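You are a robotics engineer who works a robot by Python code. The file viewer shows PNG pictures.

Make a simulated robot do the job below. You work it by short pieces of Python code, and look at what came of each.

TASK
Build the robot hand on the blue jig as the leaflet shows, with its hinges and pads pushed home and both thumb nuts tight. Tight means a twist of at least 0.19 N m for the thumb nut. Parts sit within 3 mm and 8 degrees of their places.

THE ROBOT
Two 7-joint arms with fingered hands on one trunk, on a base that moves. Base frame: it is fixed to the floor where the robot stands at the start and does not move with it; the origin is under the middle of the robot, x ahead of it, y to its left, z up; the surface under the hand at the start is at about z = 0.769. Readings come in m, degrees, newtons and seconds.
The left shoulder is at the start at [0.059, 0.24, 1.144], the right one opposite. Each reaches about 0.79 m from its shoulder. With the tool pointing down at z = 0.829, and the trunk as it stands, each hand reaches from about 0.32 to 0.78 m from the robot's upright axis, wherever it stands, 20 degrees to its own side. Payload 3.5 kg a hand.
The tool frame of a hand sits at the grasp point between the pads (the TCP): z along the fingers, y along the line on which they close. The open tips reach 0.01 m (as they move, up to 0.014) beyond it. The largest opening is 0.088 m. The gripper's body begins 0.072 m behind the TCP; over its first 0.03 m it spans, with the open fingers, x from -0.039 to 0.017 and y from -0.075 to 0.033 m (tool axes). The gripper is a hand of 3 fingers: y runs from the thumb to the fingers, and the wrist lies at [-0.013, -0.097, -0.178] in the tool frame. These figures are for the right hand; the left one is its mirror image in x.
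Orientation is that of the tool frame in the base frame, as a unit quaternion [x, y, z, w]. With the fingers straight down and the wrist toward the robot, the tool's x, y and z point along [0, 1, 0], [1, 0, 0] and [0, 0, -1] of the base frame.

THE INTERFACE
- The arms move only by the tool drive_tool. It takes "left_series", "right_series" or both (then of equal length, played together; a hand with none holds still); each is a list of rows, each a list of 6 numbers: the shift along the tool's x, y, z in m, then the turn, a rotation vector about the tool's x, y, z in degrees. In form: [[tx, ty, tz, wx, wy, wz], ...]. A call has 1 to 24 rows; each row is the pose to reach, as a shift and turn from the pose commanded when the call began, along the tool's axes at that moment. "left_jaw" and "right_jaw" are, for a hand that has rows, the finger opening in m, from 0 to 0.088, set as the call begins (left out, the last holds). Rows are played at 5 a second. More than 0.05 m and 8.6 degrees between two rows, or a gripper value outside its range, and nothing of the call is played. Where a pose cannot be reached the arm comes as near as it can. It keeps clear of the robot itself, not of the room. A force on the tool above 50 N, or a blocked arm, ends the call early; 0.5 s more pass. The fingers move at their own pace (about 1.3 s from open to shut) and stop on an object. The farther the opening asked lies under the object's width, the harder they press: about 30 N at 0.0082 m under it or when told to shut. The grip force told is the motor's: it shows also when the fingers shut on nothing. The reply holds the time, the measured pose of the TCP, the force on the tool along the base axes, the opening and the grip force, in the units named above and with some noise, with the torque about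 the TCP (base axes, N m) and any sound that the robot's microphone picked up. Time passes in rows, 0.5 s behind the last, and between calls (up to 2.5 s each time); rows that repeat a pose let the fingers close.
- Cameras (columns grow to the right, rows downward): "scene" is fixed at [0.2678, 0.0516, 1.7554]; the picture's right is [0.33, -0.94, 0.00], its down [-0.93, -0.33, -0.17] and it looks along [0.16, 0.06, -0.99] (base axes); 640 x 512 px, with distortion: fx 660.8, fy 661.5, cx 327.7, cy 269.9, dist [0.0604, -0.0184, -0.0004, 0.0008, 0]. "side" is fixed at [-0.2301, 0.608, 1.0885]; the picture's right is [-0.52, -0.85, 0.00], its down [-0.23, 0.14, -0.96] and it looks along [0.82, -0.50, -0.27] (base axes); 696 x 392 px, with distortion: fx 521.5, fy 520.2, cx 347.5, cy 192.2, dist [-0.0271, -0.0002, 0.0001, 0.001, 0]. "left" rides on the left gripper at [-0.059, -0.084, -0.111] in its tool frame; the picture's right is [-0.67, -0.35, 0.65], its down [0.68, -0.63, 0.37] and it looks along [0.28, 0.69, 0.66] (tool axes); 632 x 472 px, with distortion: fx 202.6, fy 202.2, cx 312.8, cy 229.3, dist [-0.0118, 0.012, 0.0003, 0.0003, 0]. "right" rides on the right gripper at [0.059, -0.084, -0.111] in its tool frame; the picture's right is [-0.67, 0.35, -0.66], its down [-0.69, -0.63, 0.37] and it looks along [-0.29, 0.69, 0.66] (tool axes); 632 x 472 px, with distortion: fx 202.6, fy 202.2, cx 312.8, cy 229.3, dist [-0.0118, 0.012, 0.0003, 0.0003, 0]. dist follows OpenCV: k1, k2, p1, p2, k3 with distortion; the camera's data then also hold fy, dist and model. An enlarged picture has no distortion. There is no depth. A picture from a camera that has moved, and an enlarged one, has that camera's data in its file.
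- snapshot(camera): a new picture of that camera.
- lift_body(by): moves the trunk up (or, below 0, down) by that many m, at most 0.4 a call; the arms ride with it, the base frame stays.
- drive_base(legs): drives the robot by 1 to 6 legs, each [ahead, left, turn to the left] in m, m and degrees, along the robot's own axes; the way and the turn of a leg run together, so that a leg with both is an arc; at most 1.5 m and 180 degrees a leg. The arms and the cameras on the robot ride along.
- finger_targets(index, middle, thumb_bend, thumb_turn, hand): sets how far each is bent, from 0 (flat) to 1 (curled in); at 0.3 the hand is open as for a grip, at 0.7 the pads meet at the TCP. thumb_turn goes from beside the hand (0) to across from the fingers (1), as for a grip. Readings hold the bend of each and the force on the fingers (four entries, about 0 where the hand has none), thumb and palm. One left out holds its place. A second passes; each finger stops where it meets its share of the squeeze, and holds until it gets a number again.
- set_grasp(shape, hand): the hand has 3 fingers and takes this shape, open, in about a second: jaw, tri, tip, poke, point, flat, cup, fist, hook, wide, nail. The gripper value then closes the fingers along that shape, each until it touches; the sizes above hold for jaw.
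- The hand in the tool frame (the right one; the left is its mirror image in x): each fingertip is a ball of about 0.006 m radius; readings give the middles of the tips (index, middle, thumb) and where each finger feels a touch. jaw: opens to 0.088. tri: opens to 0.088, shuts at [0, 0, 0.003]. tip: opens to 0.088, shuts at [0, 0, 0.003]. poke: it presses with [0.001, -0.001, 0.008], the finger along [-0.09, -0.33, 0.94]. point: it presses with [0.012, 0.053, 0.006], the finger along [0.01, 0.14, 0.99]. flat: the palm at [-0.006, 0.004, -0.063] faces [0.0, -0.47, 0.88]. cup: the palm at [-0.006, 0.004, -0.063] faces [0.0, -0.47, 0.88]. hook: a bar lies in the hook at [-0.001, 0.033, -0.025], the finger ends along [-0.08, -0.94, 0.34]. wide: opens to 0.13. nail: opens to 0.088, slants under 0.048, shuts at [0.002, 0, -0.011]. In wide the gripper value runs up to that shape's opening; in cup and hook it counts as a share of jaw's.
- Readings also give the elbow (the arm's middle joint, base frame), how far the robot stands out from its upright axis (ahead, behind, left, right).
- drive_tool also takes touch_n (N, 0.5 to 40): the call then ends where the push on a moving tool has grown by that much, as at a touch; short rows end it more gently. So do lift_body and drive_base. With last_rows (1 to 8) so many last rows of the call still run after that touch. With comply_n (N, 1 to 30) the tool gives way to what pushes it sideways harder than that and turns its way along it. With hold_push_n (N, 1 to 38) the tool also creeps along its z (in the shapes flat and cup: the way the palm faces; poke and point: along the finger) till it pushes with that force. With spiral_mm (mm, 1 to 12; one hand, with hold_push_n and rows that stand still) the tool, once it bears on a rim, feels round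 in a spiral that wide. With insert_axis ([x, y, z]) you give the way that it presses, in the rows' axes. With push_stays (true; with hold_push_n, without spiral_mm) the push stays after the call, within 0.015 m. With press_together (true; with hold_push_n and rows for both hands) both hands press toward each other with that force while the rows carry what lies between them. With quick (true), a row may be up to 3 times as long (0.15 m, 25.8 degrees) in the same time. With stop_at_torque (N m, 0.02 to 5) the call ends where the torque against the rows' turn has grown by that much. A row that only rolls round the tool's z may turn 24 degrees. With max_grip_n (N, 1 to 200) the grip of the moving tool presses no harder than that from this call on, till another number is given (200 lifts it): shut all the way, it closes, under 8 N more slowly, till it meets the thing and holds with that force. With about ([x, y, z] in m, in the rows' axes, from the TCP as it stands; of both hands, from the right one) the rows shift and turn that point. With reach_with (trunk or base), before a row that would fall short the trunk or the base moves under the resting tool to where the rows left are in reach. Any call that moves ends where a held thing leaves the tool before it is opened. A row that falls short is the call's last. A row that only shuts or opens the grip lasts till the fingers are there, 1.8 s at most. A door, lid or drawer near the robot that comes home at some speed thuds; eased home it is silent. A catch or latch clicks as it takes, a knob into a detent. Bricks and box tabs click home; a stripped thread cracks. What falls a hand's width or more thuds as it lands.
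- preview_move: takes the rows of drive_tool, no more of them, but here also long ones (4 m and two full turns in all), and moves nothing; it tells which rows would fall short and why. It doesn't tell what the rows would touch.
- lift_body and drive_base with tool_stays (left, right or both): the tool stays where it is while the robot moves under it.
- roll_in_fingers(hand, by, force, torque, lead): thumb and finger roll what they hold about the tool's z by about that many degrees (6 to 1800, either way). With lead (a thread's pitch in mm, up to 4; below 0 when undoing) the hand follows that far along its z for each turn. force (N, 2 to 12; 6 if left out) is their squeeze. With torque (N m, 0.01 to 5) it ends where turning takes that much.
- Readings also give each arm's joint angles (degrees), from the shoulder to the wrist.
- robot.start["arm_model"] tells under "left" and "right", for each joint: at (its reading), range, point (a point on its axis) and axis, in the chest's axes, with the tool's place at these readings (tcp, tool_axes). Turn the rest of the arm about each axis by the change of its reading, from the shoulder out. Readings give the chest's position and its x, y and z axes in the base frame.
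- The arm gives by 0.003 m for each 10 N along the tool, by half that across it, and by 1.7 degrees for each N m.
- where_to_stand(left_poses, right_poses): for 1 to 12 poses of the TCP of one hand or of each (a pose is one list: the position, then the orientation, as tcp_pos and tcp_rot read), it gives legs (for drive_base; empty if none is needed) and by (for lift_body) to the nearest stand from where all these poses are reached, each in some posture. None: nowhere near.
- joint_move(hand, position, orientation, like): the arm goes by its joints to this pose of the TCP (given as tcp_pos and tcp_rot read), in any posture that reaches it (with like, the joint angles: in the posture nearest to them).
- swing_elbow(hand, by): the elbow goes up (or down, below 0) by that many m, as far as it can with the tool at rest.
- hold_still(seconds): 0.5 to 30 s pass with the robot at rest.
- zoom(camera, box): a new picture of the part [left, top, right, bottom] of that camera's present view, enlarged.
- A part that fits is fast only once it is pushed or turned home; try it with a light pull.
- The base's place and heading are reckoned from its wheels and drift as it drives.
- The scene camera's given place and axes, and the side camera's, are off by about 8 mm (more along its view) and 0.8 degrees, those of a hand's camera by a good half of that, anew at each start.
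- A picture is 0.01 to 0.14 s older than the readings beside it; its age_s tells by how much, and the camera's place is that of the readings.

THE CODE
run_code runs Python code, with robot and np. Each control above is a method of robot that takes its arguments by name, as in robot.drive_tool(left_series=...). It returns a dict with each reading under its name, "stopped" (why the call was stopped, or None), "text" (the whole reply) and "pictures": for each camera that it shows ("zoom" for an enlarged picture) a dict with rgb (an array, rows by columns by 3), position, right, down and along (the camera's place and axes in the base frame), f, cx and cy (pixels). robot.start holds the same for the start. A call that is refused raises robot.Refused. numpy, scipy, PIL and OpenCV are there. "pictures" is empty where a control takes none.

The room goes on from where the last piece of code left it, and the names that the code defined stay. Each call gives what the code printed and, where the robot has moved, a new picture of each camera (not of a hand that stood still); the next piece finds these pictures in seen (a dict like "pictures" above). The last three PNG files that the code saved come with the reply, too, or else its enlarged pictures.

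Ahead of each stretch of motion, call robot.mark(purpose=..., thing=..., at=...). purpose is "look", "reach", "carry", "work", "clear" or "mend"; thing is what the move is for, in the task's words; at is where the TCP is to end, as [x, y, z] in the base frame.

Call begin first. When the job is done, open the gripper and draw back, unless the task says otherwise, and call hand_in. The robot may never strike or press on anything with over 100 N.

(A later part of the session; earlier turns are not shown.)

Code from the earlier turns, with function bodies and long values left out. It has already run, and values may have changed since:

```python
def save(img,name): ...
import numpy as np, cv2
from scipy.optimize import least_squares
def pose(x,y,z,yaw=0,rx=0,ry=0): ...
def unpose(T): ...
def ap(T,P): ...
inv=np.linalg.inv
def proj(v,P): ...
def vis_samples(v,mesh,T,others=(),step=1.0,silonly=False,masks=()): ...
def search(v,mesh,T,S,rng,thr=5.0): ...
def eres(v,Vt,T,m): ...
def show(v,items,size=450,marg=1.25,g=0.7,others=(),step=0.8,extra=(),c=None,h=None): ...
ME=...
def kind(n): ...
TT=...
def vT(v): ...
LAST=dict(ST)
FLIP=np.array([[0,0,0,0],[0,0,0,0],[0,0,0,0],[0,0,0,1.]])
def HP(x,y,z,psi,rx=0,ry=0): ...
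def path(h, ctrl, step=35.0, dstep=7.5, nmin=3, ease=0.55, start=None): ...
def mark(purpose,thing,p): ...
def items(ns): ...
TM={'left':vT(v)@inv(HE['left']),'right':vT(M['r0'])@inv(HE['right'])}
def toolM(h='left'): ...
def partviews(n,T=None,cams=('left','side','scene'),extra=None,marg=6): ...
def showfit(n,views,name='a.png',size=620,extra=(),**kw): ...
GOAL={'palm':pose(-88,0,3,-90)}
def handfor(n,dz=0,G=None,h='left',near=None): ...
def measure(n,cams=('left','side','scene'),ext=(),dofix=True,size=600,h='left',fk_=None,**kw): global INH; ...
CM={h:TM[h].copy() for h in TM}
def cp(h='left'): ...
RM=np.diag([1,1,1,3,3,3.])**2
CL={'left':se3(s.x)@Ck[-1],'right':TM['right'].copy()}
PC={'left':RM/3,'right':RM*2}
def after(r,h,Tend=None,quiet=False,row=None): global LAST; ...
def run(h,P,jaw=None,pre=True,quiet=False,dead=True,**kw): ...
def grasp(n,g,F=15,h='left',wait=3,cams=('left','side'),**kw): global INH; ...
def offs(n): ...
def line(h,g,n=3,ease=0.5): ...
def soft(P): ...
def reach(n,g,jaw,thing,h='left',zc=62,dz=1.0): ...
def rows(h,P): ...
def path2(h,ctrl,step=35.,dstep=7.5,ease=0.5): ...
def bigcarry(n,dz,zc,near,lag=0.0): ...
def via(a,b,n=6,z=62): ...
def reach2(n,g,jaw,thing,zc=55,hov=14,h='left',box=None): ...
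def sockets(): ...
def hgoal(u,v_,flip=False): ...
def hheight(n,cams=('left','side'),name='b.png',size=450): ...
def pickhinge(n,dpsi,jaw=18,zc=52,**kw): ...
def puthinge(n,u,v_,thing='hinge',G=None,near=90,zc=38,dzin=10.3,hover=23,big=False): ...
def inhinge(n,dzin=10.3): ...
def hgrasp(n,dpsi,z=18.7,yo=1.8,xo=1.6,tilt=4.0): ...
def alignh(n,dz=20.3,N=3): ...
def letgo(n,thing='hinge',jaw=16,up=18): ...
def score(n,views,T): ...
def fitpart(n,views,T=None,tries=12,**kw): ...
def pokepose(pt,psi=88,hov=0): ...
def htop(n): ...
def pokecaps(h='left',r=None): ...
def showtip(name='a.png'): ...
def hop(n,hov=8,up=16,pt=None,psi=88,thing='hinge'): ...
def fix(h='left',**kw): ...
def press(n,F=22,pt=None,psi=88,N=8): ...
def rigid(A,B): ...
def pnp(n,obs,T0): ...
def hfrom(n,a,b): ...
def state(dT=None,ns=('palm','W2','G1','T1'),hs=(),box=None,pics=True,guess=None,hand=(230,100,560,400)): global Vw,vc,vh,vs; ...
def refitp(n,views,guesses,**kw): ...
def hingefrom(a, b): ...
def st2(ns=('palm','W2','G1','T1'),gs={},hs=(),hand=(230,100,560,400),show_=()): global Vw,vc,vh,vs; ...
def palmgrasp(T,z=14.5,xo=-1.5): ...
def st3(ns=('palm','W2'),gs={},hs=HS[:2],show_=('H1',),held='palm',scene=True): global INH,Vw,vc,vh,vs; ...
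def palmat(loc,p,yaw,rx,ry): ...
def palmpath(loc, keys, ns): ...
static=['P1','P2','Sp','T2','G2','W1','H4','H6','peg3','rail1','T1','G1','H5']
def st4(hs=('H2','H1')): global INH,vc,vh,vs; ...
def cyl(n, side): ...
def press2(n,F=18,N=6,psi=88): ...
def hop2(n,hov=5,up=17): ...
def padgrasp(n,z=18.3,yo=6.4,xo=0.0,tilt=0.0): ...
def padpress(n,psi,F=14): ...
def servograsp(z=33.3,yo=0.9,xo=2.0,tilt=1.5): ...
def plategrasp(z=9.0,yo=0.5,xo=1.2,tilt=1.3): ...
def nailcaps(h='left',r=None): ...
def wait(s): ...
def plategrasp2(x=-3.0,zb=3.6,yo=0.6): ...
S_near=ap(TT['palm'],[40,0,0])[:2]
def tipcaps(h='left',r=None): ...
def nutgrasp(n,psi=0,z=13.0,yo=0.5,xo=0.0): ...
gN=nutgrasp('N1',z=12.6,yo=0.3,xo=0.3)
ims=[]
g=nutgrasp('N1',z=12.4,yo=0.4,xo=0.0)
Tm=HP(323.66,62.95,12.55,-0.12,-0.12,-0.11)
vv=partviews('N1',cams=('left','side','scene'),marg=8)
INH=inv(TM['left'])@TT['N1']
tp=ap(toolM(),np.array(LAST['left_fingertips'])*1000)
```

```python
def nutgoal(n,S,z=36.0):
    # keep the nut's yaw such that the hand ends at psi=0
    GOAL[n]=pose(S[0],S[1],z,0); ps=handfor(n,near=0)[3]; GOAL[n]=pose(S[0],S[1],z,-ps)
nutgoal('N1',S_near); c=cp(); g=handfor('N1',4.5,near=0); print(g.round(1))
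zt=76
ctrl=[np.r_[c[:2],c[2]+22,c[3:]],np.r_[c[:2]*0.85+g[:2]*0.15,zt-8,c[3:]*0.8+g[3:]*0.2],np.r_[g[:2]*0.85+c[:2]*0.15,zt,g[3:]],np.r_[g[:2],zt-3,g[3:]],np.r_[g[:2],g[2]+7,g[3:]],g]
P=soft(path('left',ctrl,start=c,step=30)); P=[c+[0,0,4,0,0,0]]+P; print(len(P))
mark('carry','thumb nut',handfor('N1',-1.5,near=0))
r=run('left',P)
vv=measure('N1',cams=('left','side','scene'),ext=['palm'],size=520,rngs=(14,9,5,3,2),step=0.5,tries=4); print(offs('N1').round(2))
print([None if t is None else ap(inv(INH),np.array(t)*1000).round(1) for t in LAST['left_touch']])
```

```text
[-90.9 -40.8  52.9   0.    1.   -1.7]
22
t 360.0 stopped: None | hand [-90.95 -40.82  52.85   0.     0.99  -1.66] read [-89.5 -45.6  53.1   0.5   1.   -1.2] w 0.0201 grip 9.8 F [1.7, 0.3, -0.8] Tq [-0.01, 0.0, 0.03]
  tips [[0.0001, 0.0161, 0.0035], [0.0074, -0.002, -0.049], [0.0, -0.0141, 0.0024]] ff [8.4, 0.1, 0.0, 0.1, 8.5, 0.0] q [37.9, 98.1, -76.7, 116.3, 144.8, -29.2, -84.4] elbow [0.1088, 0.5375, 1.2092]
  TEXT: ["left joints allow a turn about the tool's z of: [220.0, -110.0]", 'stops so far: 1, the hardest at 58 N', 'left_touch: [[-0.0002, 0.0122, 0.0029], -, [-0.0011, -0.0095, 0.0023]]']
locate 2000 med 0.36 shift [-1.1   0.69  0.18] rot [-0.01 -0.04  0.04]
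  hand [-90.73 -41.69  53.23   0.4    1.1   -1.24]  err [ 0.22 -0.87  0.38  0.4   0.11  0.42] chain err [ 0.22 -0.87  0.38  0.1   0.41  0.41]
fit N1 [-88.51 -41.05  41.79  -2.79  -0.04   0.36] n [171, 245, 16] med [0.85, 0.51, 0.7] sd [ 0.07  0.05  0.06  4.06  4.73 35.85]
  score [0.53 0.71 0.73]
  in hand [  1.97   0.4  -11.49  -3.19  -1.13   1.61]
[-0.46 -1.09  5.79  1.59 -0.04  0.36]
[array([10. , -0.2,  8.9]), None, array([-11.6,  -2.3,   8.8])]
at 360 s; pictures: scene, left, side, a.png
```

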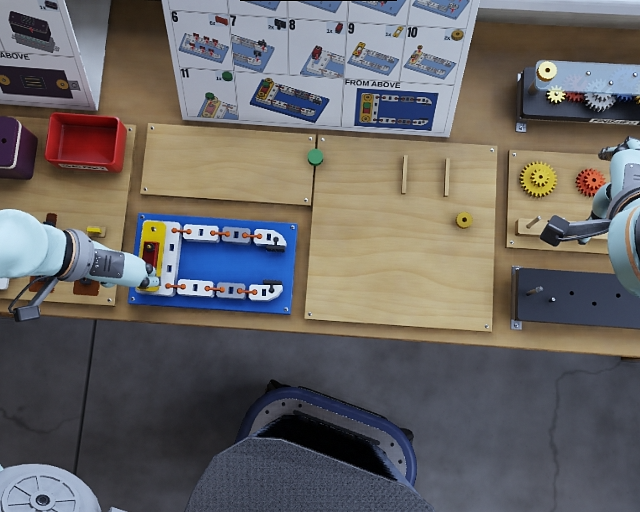

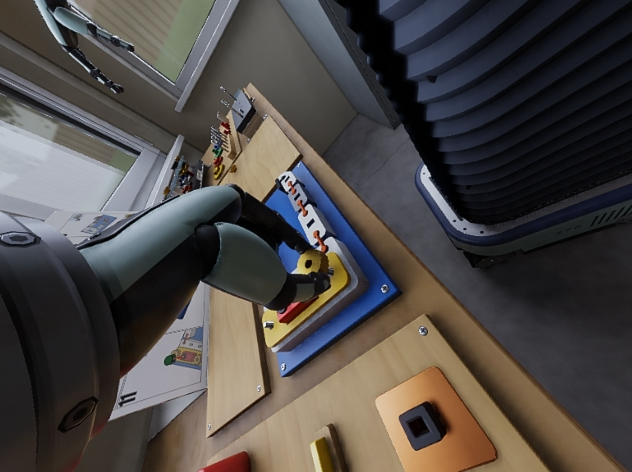

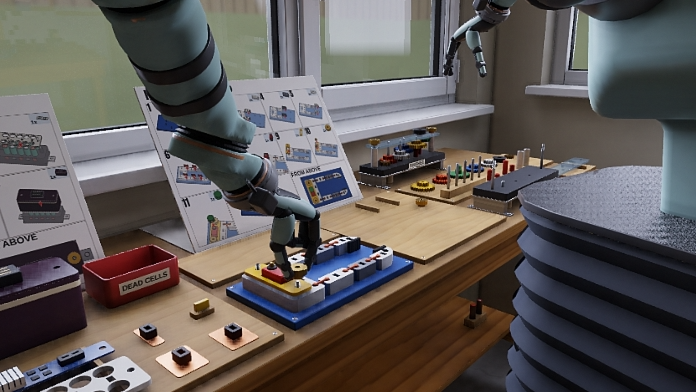

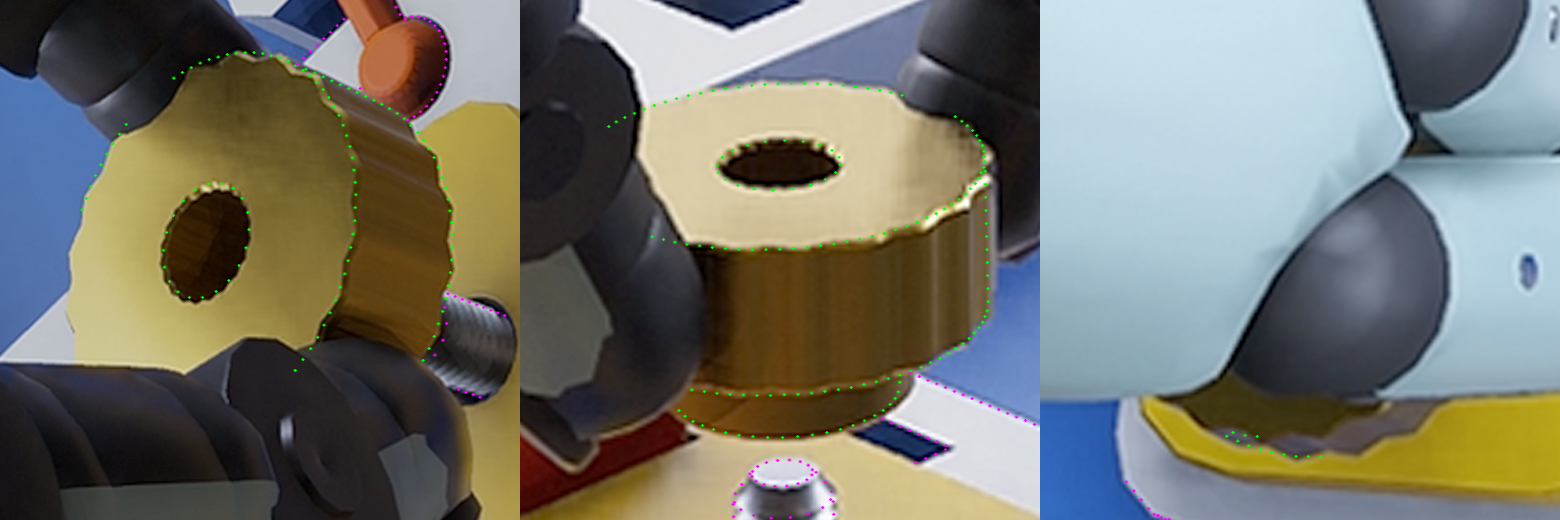

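```python
nutgoal('N1',S_near); t=handfor('N1',0,near=0)
P=[np.r_[t[:2],t[2]+d,t[3:]] for d in (4.6,2.5,1.0,0,-1,-2,-3,-4,-5,-6,-7)]
r=run('left',P,touch_n=3)
vv=measure('N1',cams=('left','side'),ext=['palm'],size=600,rngs=(14,9,5,3,2),step=0.5,tries=4); print(offs('N1').round(2))
```

```text
t 362.7 stopped: stopped in row 11 (left hand): the force on the tool changed by as much as was asked; the commanded pose now lies on the row's line, as far along as the tool got | hand [-89.79 -39.88  43.53  -0.05   1.03  -1.7 ] read [-88.5 -43.8  43.4   0.    0.9  -1.6] w 0.019 grip 9.9 F [1.6, -1.0, 0.5] Tq [0.02, -0.03, 0.01]
  tips [[0.0003, 0.0147, 0.0035], [0.0074, -0.002, -0.049], [0.0, -0.0141, 0.0024]] ff [9.0, 0.0, 0.0, 0.0, 8.4, 0.0] q [36.5, 96.5, -76.1, 114.7, 146.0, -29.5, -86.6] elbow [0.1115, 0.5349, 1.1998]
  TEXT: ["left joints allow a turn about the tool's z of: [220.0, -120.0]", 'stops so far: 1, the hardest at 58 N', "stopped in row 11 (left hand): the force on the tool changed by as much as was asked; the commanded pose now lies on the row's line, as far along as the tool got", 'left_touch: [[0.0008, 0.0116, 0.0033], -, [-0.0007, -0.0099, 0.0034]]']
locate 1858 med 0.48 shift [-1.99 -0.02 -0.19] rot [ 0.1  -0.1   0.13]
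  hand [-90.02 -41.29  43.53  -0.19   1.1   -1.8 ]  err [-0.23 -1.41 -0.01 -0.13  0.07 -0.09] chain err [-0.23 -1.41 -0.01  0.07 -0.09 -0.13]
fit N1 [-87.82 -40.76  32.15  -4.13   0.01   0.17] n [156, 234] med [0.87, 0.48] sd [ 0.07  0.06  0.06  3.77  5.11 32.89]
  score [0.5  0.66]
  in hand [  1.84   0.31 -11.45  -3.95  -1.1    1.96]
[ 0.23 -0.8  -3.85 -0.94  0.01  0.17]
at 363 s; pictures: scene, left, side, a.png
```

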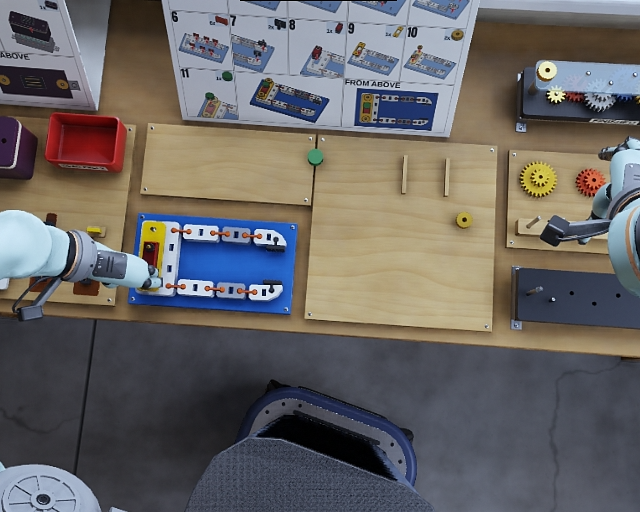

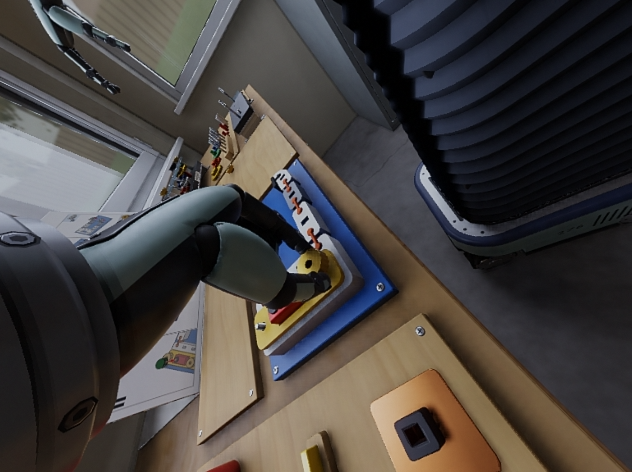

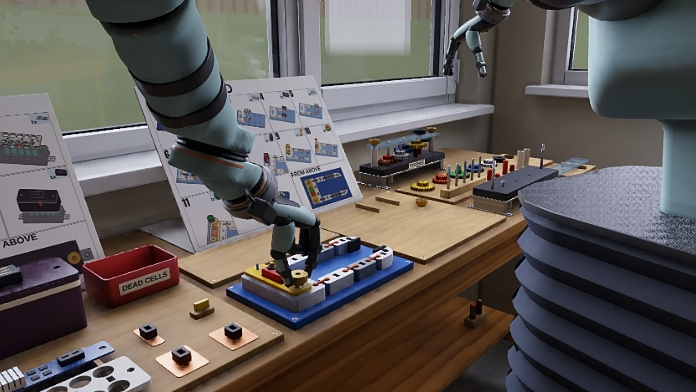

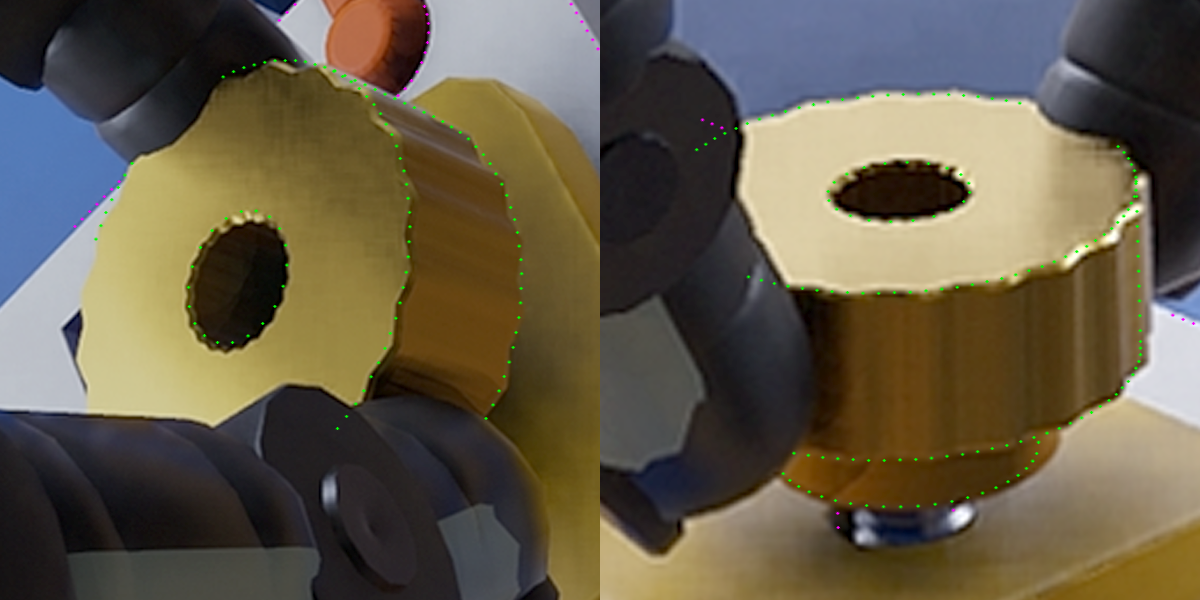

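```python
def roll(by,**kw):
    r=robot.roll_in_fingers(hand='left',by=by,**kw); after(r,'left',None,row=[0]*6); print('\n'.join(l for l in r['text'].split('\n') if not l.startswith(('time','left_','right','trunk','robot x','stands','chest','left joints')))); return r
def nutstate(n,S,name='a.png'):
    fix(held=n); best=None; vv=partviews(n,T=pose(S[0],S[1],30),cams=('left','side'),marg=14)
    refitp(n,vv,[(S[0],S[1],z,0) for z in (28.3,29.5,30.7,32)],rngs=(10,6,3,2),step=0.5,prior=(2.,50.))
    showfit(n,vv,name,620,marg=2.0,extra=items(['plate']))
    print('tips rel nut',(ap(toolM(),np.array(LAST['left_fingertips'])*1000)-TT[n][:3,3])[[0,2]].round(1))
mark('work','thumb nut',cp()-[0,0,3.7,0,0,0])
r=roll(540,force=6,torque=0.08,lead=1.0)
nutstate('N1',S_near)
```

```text
t 396.8 stopped: None | hand [-90.71 -41.51  43.43  -0.19   1.1   -1.8 ] read [-89.2 -44.   43.3   0.    0.9  -1.6] w 0.0266 grip 0.2 F [0.1, -0.4, 2.0] Tq [0.03, -0.01, 0.0]
  tips [[-0.0013, 0.0192, 0.0037], [0.0085, -0.0021, -0.0431], [-0.0001, -0.018, 0.0032]] ff [0.0, 0.0, 0.0, 0.0, 0.0, 0.0] q [36.2, 96.3, -76.1, 114.5, 146.1, -29.4, -87.0] elbow [0.1136, 0.5387, 1.2006]
  TEXT: ['stops so far: 1, the hardest at 58 N', 'fingers rolled: 538.0', 'strokes: 17']
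stops so far: 1, the hardest at 58 N
fingers rolled: 538.0
strokes: 17
locate 1756 med 0.29 shift [-1.24 -0.15 -1.66] rot [-0.02 -0.17  0.04]
  hand [-90.25 -42.15  41.63  -0.     1.12  -1.8 ]  err [ 0.45 -0.64 -1.8   0.18  0.03 -0.  ] chain err [ 0.45 -0.64 -1.8   0.02 -0.01  0.18]
N1 [-88.48 -40.39  30.55  -1.57  -0.32  -0.02] [0.56 0.64]
tips rel nut [[ 17.5  -3.    8. ]
 [-19.7  -1.8   7.3]]
at 397 s; pictures: scene, left, side, a.png
```

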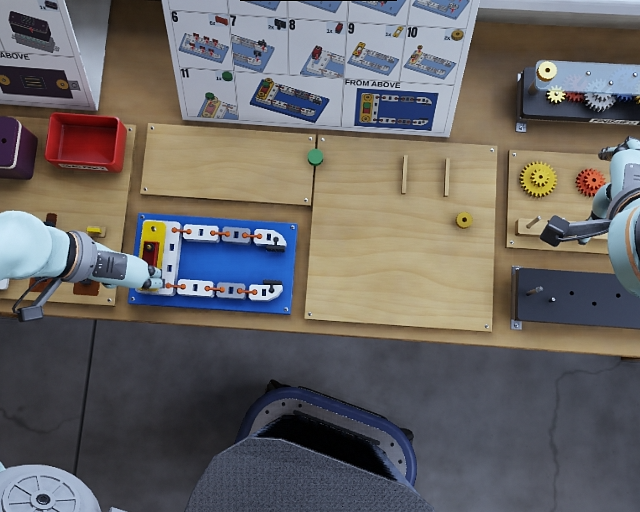

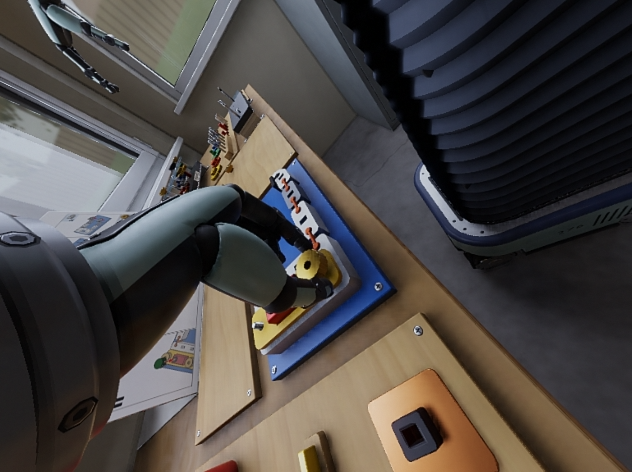

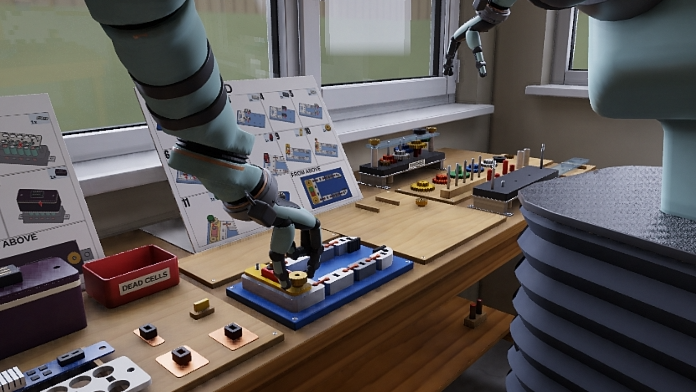

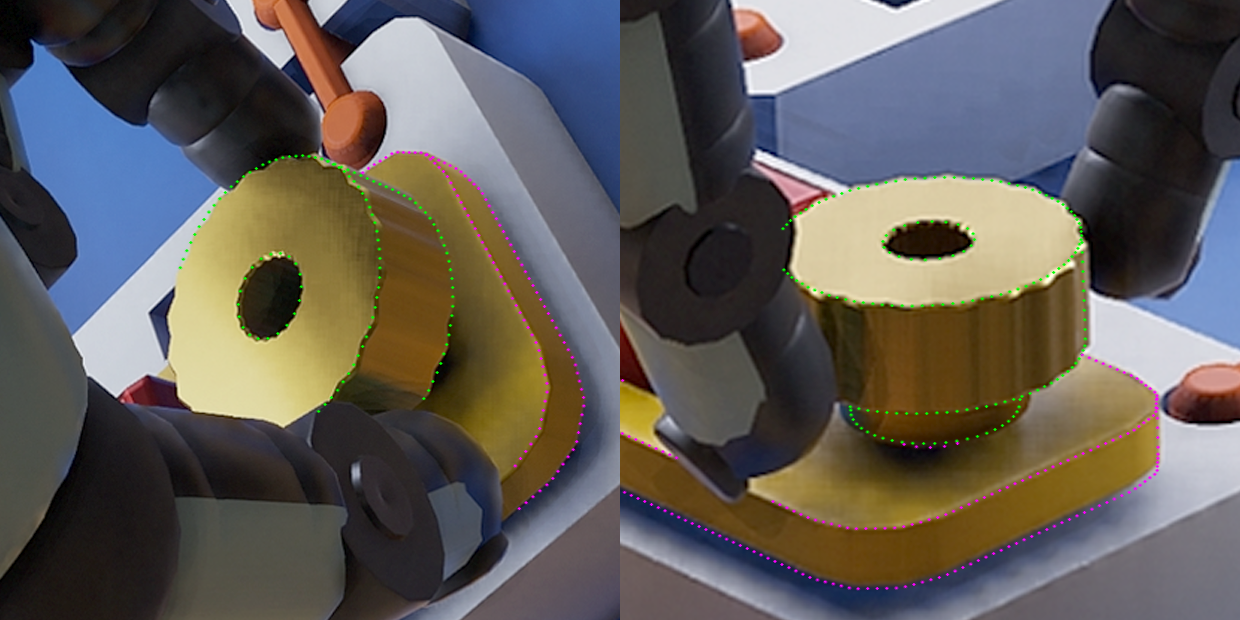

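```python
g=np.r_[TT['N1'][0,3]-0.6,TT['N1'][1,3]+0.3,TT['N1'][2,3]+13.0,0,0,0]
CM['left']=TM['left'].copy(); CL['left']=TM['left'].copy()
r=run('left',line('left',g,2)); fix(held='N1')
r=roll(900,force=6,torque=0.1,lead=1.0)
nutstate('N1',S_near)
```

```text
t 397.5 stopped: None | hand [-89.08 -40.09  43.55   0.     0.     0.  ] read [-87.2 -42.2  43.5  -0.1   0.2   0.1] w 0.026 grip 0.1 F [0.3, 0.2, 0.8] Tq [-0.01, -0.04, 0.02]
  tips [[0.0004, 0.019, 0.0026], [0.0079, -0.0032, -0.0392], [0.0012, -0.019, 0.0019]] ff [0.0, 0.0, 0.0, 0.0, 0.0, 0.1] q [39.5, 96.0, -78.2, 114.9, 140.7, -29.9, -80.1] elbow [0.1134, 0.5344, 1.2014]
  TEXT: ["left joints allow a turn about the tool's z of: [220.0, -20.0]", 'stops so far: 1, the hardest at 58 N']
locate 1886 med 0.29 shift [-2.74 -0.35 -0.98] rot [ 0.03 -0.37 -0.13]
  hand [-89.32 -40.26  42.71   0.06   0.36  -0.28]  err [-0.24 -0.17 -0.84  0.06  0.36 -0.28] chain err [-0.24 -0.17 -0.84  0.36 -0.28  0.06]
t 455.2 stopped: None | hand [-90.37 -40.27  41.91   0.06   0.36  -0.28] read [-88.3 -42.2  42.7  -0.1   0.2   0.1] w 0.026 grip 0.0 F [-0.1, -0.2, -0.5] Tq [0.02, 0.02, -0.02]
  tips [[-0.0004, 0.02, 0.003], [0.0069, -0.0022, -0.0424], [0.0, -0.0202, 0.0033]] ff [0.1, 0.0, 0.0, 0.1, 0.0, 0.0] q [39.2, 96.0, -78.0, 114.8, 140.9, -29.9, -80.3] elbow [0.1125, 0.5366, 1.2008]
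  TEXT: ['stops so far: 1, the hardest at 58 N', 'fingers rolled: 900.0', 'strokes: 28', 'left_mean force: [-0.64, 0.8, 0.0]']
stops so far: 1, the hardest at 58 N
fingers rolled: 900.0
strokes: 28
locate 1712 med 0.38 shift [-0.65  0.02 -0.1 ] rot [-0.03 -0.13 -0.04]
  hand [-89.14 -40.26  42.38   0.01   0.3   -0.04]  err [ 1.23  0.01  0.47 -0.06 -0.06  0.24] chain err [ 1.23  0.01  0.47 -0.06  0.24 -0.06]
N1 [-88.44 -40.34  28.21   5.36  -0.14  -0.03] [0.52 0.68]
tips rel nut [[ 19.3  -0.3  11.2]
 [-20.9   0.1  10.9]]
at 455 s; pictures: scene, side, a.png
```

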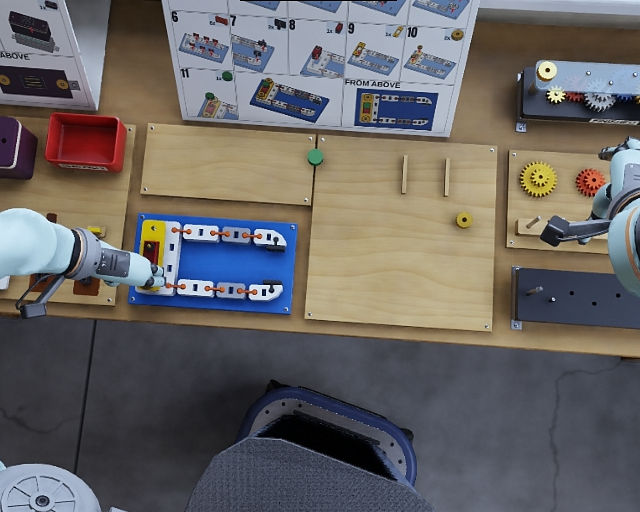

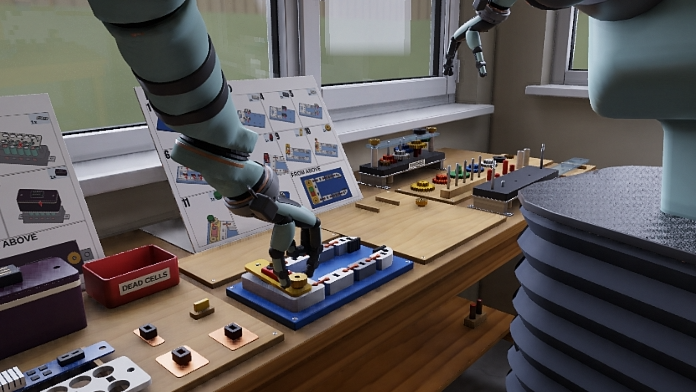

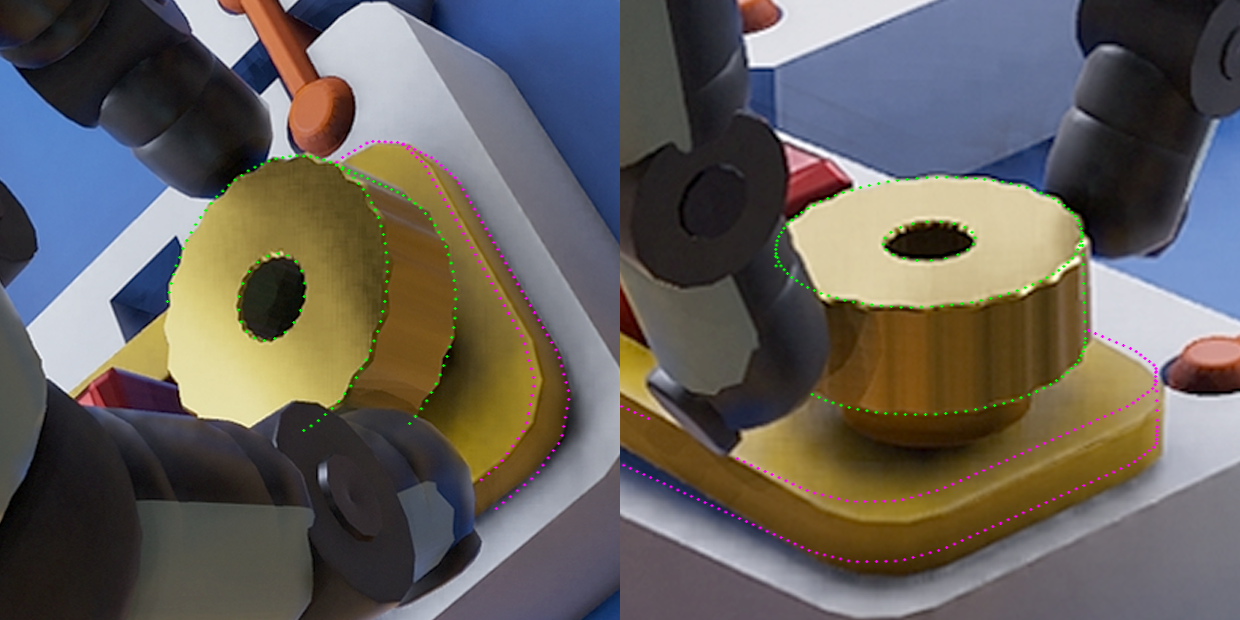

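```python
vv=partviews('plate',cams=('left','side','scene'),marg=10)
refitp('plate',vv,[(-88.3,0,23.4+26*np.radians(a),-90,a,0) for a in (0,1.5,3,4.5)],rngs=(10,6,3,2))
refitp('servo',vv,[unpose(TT['servo'])],rngs=(7,4,3,2))
refitp('palm',vv,[unpose(TT['palm'])],rngs=(7,4,3,2))
for x in (52,40,27,0,-27,-40,-52): print(x,ap(TT['plate'],[x,0,0]).round(2))
showfit('plate',vv[:2],'a.png',850,marg=1.1,extra=items(['servo','N1']))
```

```text
plate [-87.2    0.78  26.   -90.04   5.17  -0.1 ] [0.47 0.73 0.77]
servo [-86.19   0.72   2.94  90.41   0.92  -1.97] [0.54 0.69]
palm [-87.81   0.41   3.05 -90.02  -0.08   0.03] [0.18 0.87 0.91]
52 [-87.24 -51.01  21.32]
40 [-87.23 -39.06  22.4 ]
27 [-87.22 -26.12  23.57]
0 [-87.2    0.78  26.  ]
-27 [-87.19  27.67  28.44]
-40 [-87.18  40.61  29.61]
-52 [-87.17  52.56  30.69]
at 455 s; pictures: a.png
```

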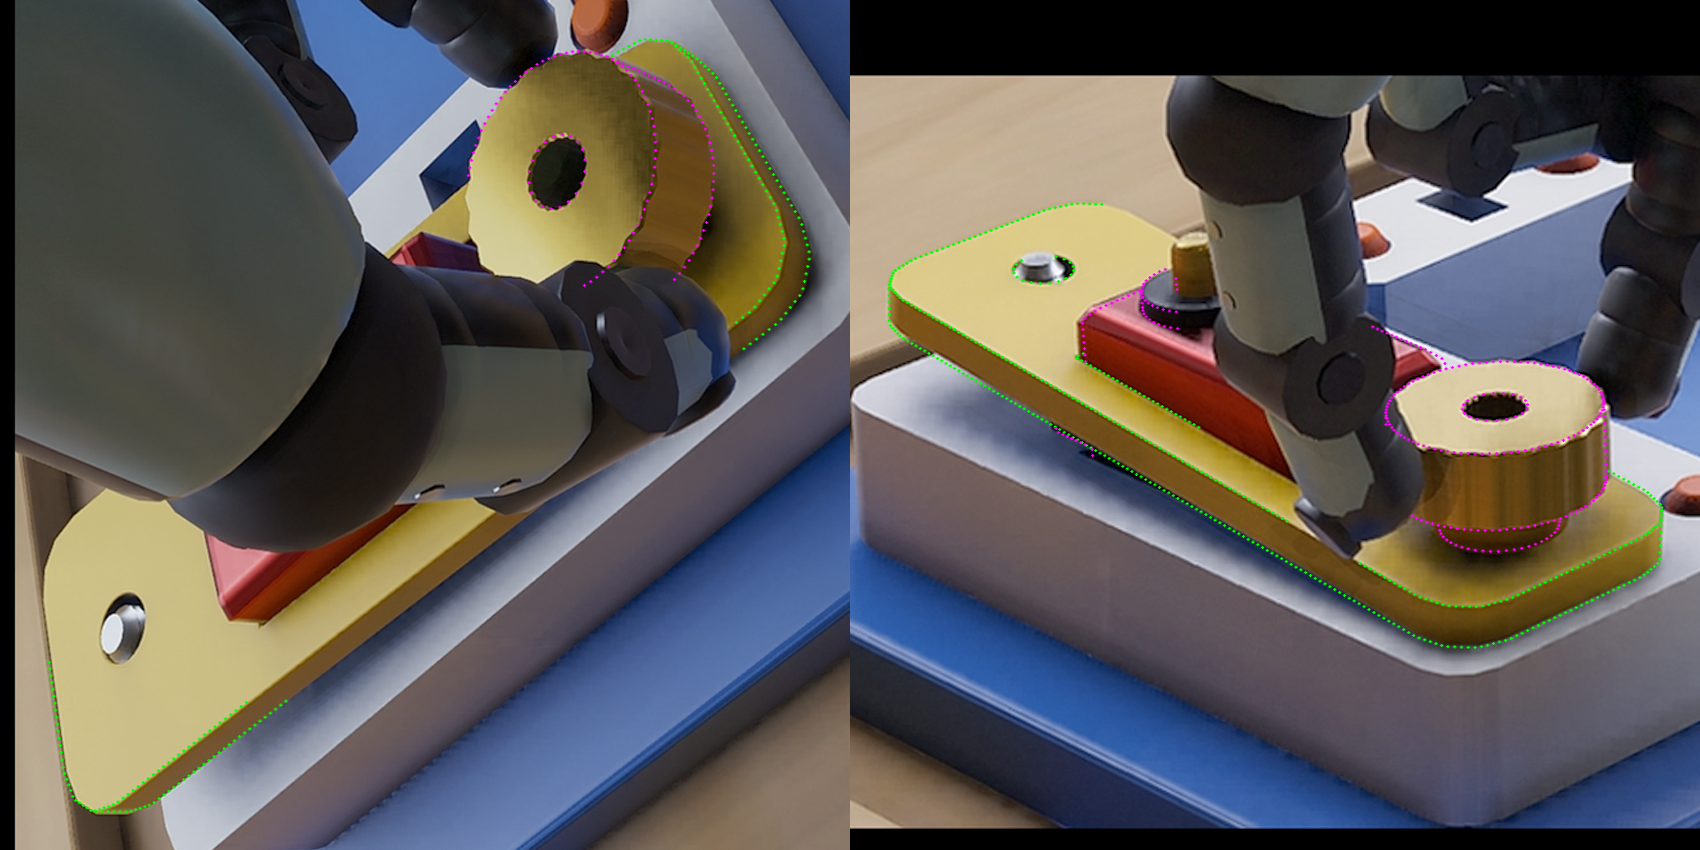

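```python
TT['servo']=pose(-88.0,0.2,3,90); TT['palm']=pose(-87.9,0.3,3,-90.02)
mark('mend','thumb nut',cp())
r=roll(-160,force=6)
def platestate(name='a.png',cams=('left','side','scene')):
    vv=partviews('plate',cams=cams,marg=10)
    refitp('plate',vv,[(-87.8,0.3,23.5+26*np.radians(abs(a)),-90,a,0) for a in (-2,-1,0,1,2,3.5,5)],rngs=(8,5,3,2))
    print([ap(TT['plate'],[x,0,0])[2].round(2) for x in (40,27,-27,-40)]); showfit('plate',vv[:2],name,700,marg=1.1)
fix(ns=static+['W2','H2','H3','palm']); platestate('b.png'); nutstate('N1',S_near)
```

```text
t 470.0 stopped: None | hand [-89.16 -40.36  42.38   0.01   0.3   -0.04] read [-88.3 -42.3  42.7  -0.1   0.2   0.1] w 0.0232 grip 0.0 F [-0.3, -1.0, 0.2] Tq [-0.04, -0.01, -0.01]
  tips [[-0.0058, 0.0184, 0.0038], [0.0068, -0.0027, -0.043], [0.0047, -0.019, 0.0026]] ff [0.1, 0.0, 0.1, 0.0, 0.1, 0.0] q [39.2, 96.0, -78.1, 114.8, 140.9, -29.9, -80.3] elbow [0.1154, 0.5341, 1.1997]
  TEXT: ['stops so far: 1, the hardest at 58 N', 'fingers rolled: -163.0', 'strokes: 6', 'left_mean force: [0.22, -0.14, 0.18]']
stops so far: 1, the hardest at 58 N
fingers rolled: -163.0
strokes: 6
locate 1327 med 0.33 shift [-0.68  0.01 -1.39] rot [-0.01 -0.39  0.29]
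  hand [-88.49 -39.86  41.78  -0.13   0.68  -0.14]  err [ 0.67  0.5  -0.6  -0.14  0.38 -0.1 ] chain err [ 0.67  0.5  -0.6   0.38 -0.1  -0.14]
plate [-87.97   0.33  25.95 -89.82   4.72  -0.28] [0.55 0.75 0.77]
[np.float64(22.65), np.float64(23.73), np.float64(28.17), np.float64(29.24)]
locate 1677 med 0.39 shift [-0.53  0.26 -0.56] rot [-0.06 -0.18  0.13]
  hand [-88.65 -39.94  42.18  -0.08   0.46  -0.01]  err [ 0.52  0.42 -0.21 -0.08  0.16  0.03] chain err [ 0.52  0.42 -0.21  0.16  0.03 -0.08]
N1 [-88.14 -40.19  28.24   3.32  -0.19  -0.27] [0.5  0.67]
tips rel nut [[ 17.9  -5.5  10.1]
 [-19.5   5.   11.4]]
at 470 s; pictures: scene, side, b.png, a.png
```

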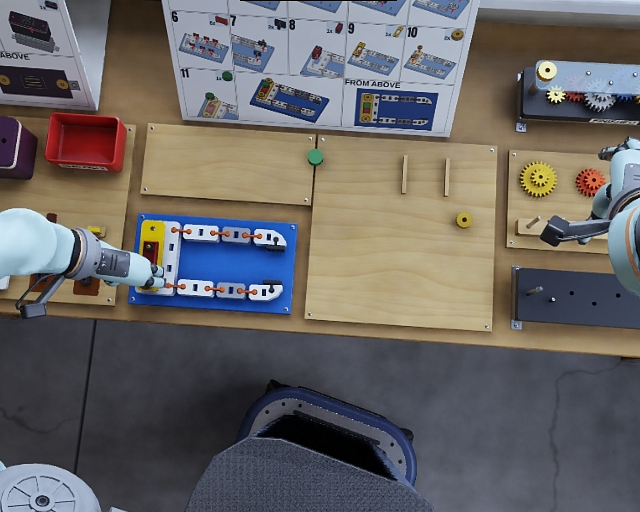

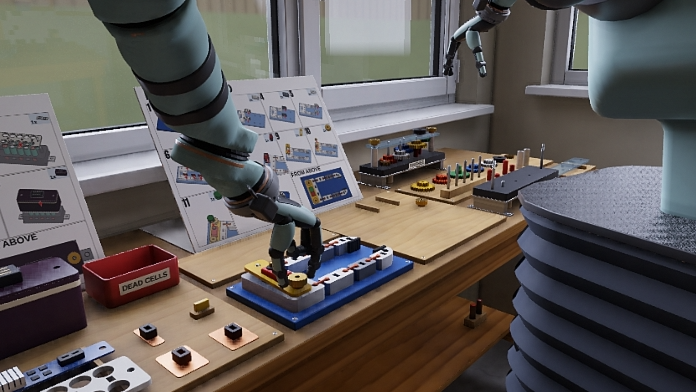

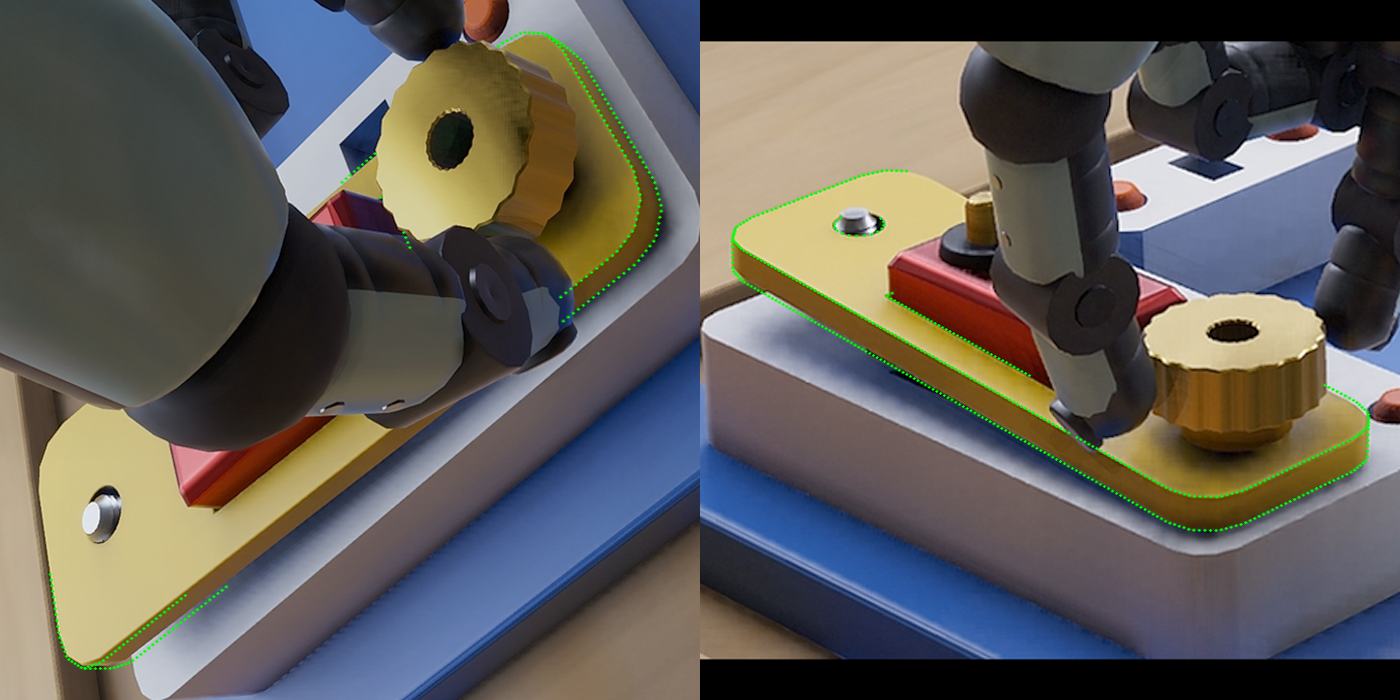

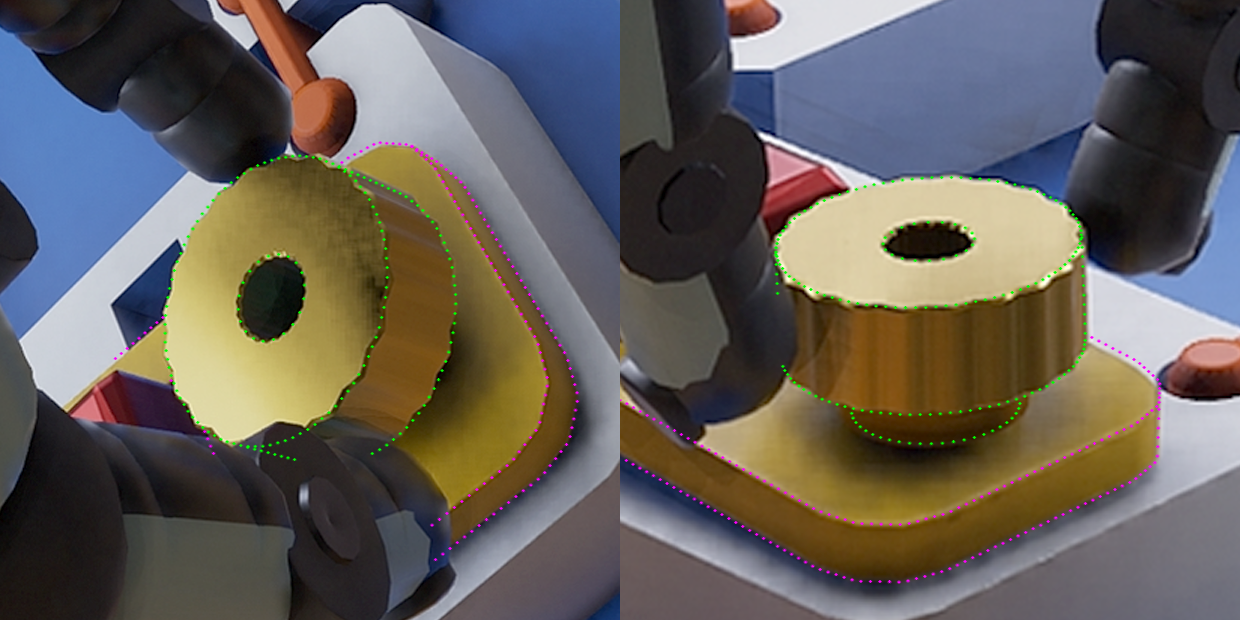

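```python
def nutz(n,S):
    vv=partviews(n,T=pose(S[0],S[1],30),cams=('side',),marg=14); mesh=ME[kind(n)]; out=[]
    T=TT[n].copy(); T=pose(T[0,3],T[1,3],T[2,3]); z=T[2,3]
    for it in range(3):
        Sx=vis_samples(vv[0],mesh,pose(S[0],S[1],z),[],0.4); m=search(vv[0],mesh,pose(S[0],S[1],z),Sx,6 if it==0 else 3)
        s=least_squares(lambda x:eres(vv[0],mesh.V,pose(S[0]+x[1]*0.5,S[1]-x[1]*0.85,x[0]),m),[z,0],loss='cauchy'); z=s.x[0]
    return round(z,3),round(s.x[1],2)
print('before',nutz('N1',(-88.1,-39.9)))
r=roll(-100,force=10)
fix(ns=static+['W2','H2','H3','palm']); print('after',nutz('N1',(-88.1,-39.9))); platestate('b.png'); nutstate('N1',S_near)
```

```text
before (np.float64(28.108), np.float64(0.11))
t 479.1 stopped: None | hand [-88.72 -39.82  42.18  -0.08   0.46  -0.01] read [-88.4 -42.2  42.7  -0.1   0.2   0.1] w 0.0249 grip 0.1 F [0.5, -0.5, -0.2] Tq [-0.03, 0.0, -0.02]
  tips [[-0.0058, 0.019, 0.0028], [0.0068, -0.0015, -0.0435], [0.0064, -0.019, 0.0027]] ff [0.0, 0.1, 0.0, 0.0, 0.1, 0.0] q [39.2, 96.0, -78.1, 114.8, 140.9, -29.9, -80.3] elbow [0.1154, 0.5341, 1.1997]
  TEXT: ['stops so far: 1, the hardest at 58 N', 'fingers rolled: -99.0', 'strokes: 3', 'left_mean force: [0.27, 0.78, 0.16]']
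stops so far: 1, the hardest at 58 N
fingers rolled: -99.0
strokes: 3
locate 1260 med 0.2 shift [-0.88  1.17 -0.1 ] rot [0.09 0.01 0.17]
  hand [-88.8  -39.34  42.35  -0.26   0.31   0.04]  err [-0.09  0.48  0.18 -0.19 -0.15  0.05] chain err [-0.09  0.48  0.18 -0.15  0.05 -0.19]
after (np.float64(28.203), np.float64(0.23))
plate [-88.    -0.15  24.62 -89.75   1.86  -0.16] [0.31 0.75 0.76]
[np.float64(23.32), np.float64(23.75), np.float64(25.5), np.float64(25.92)]
locate 1688 med 0.35 shift [-0.59 -0.33 -0.35] rot [-0.15 -0.21  0.21]
  hand [-88.76 -40.06  42.35  -0.05   0.56   0.05]  err [-0.04 -0.24  0.17  0.02  0.1   0.06] chain err [-0.04 -0.24  0.17  0.1   0.06  0.02]
N1 [-88.18 -40.65  28.49   4.39  -0.04  -0.16] [0.47 0.65]
tips rel nut [[ 18.4  -5.2  11. ]
 [-19.6   7.   11.2]]
at 479 s; pictures: scene, side, b.png, a.png
```

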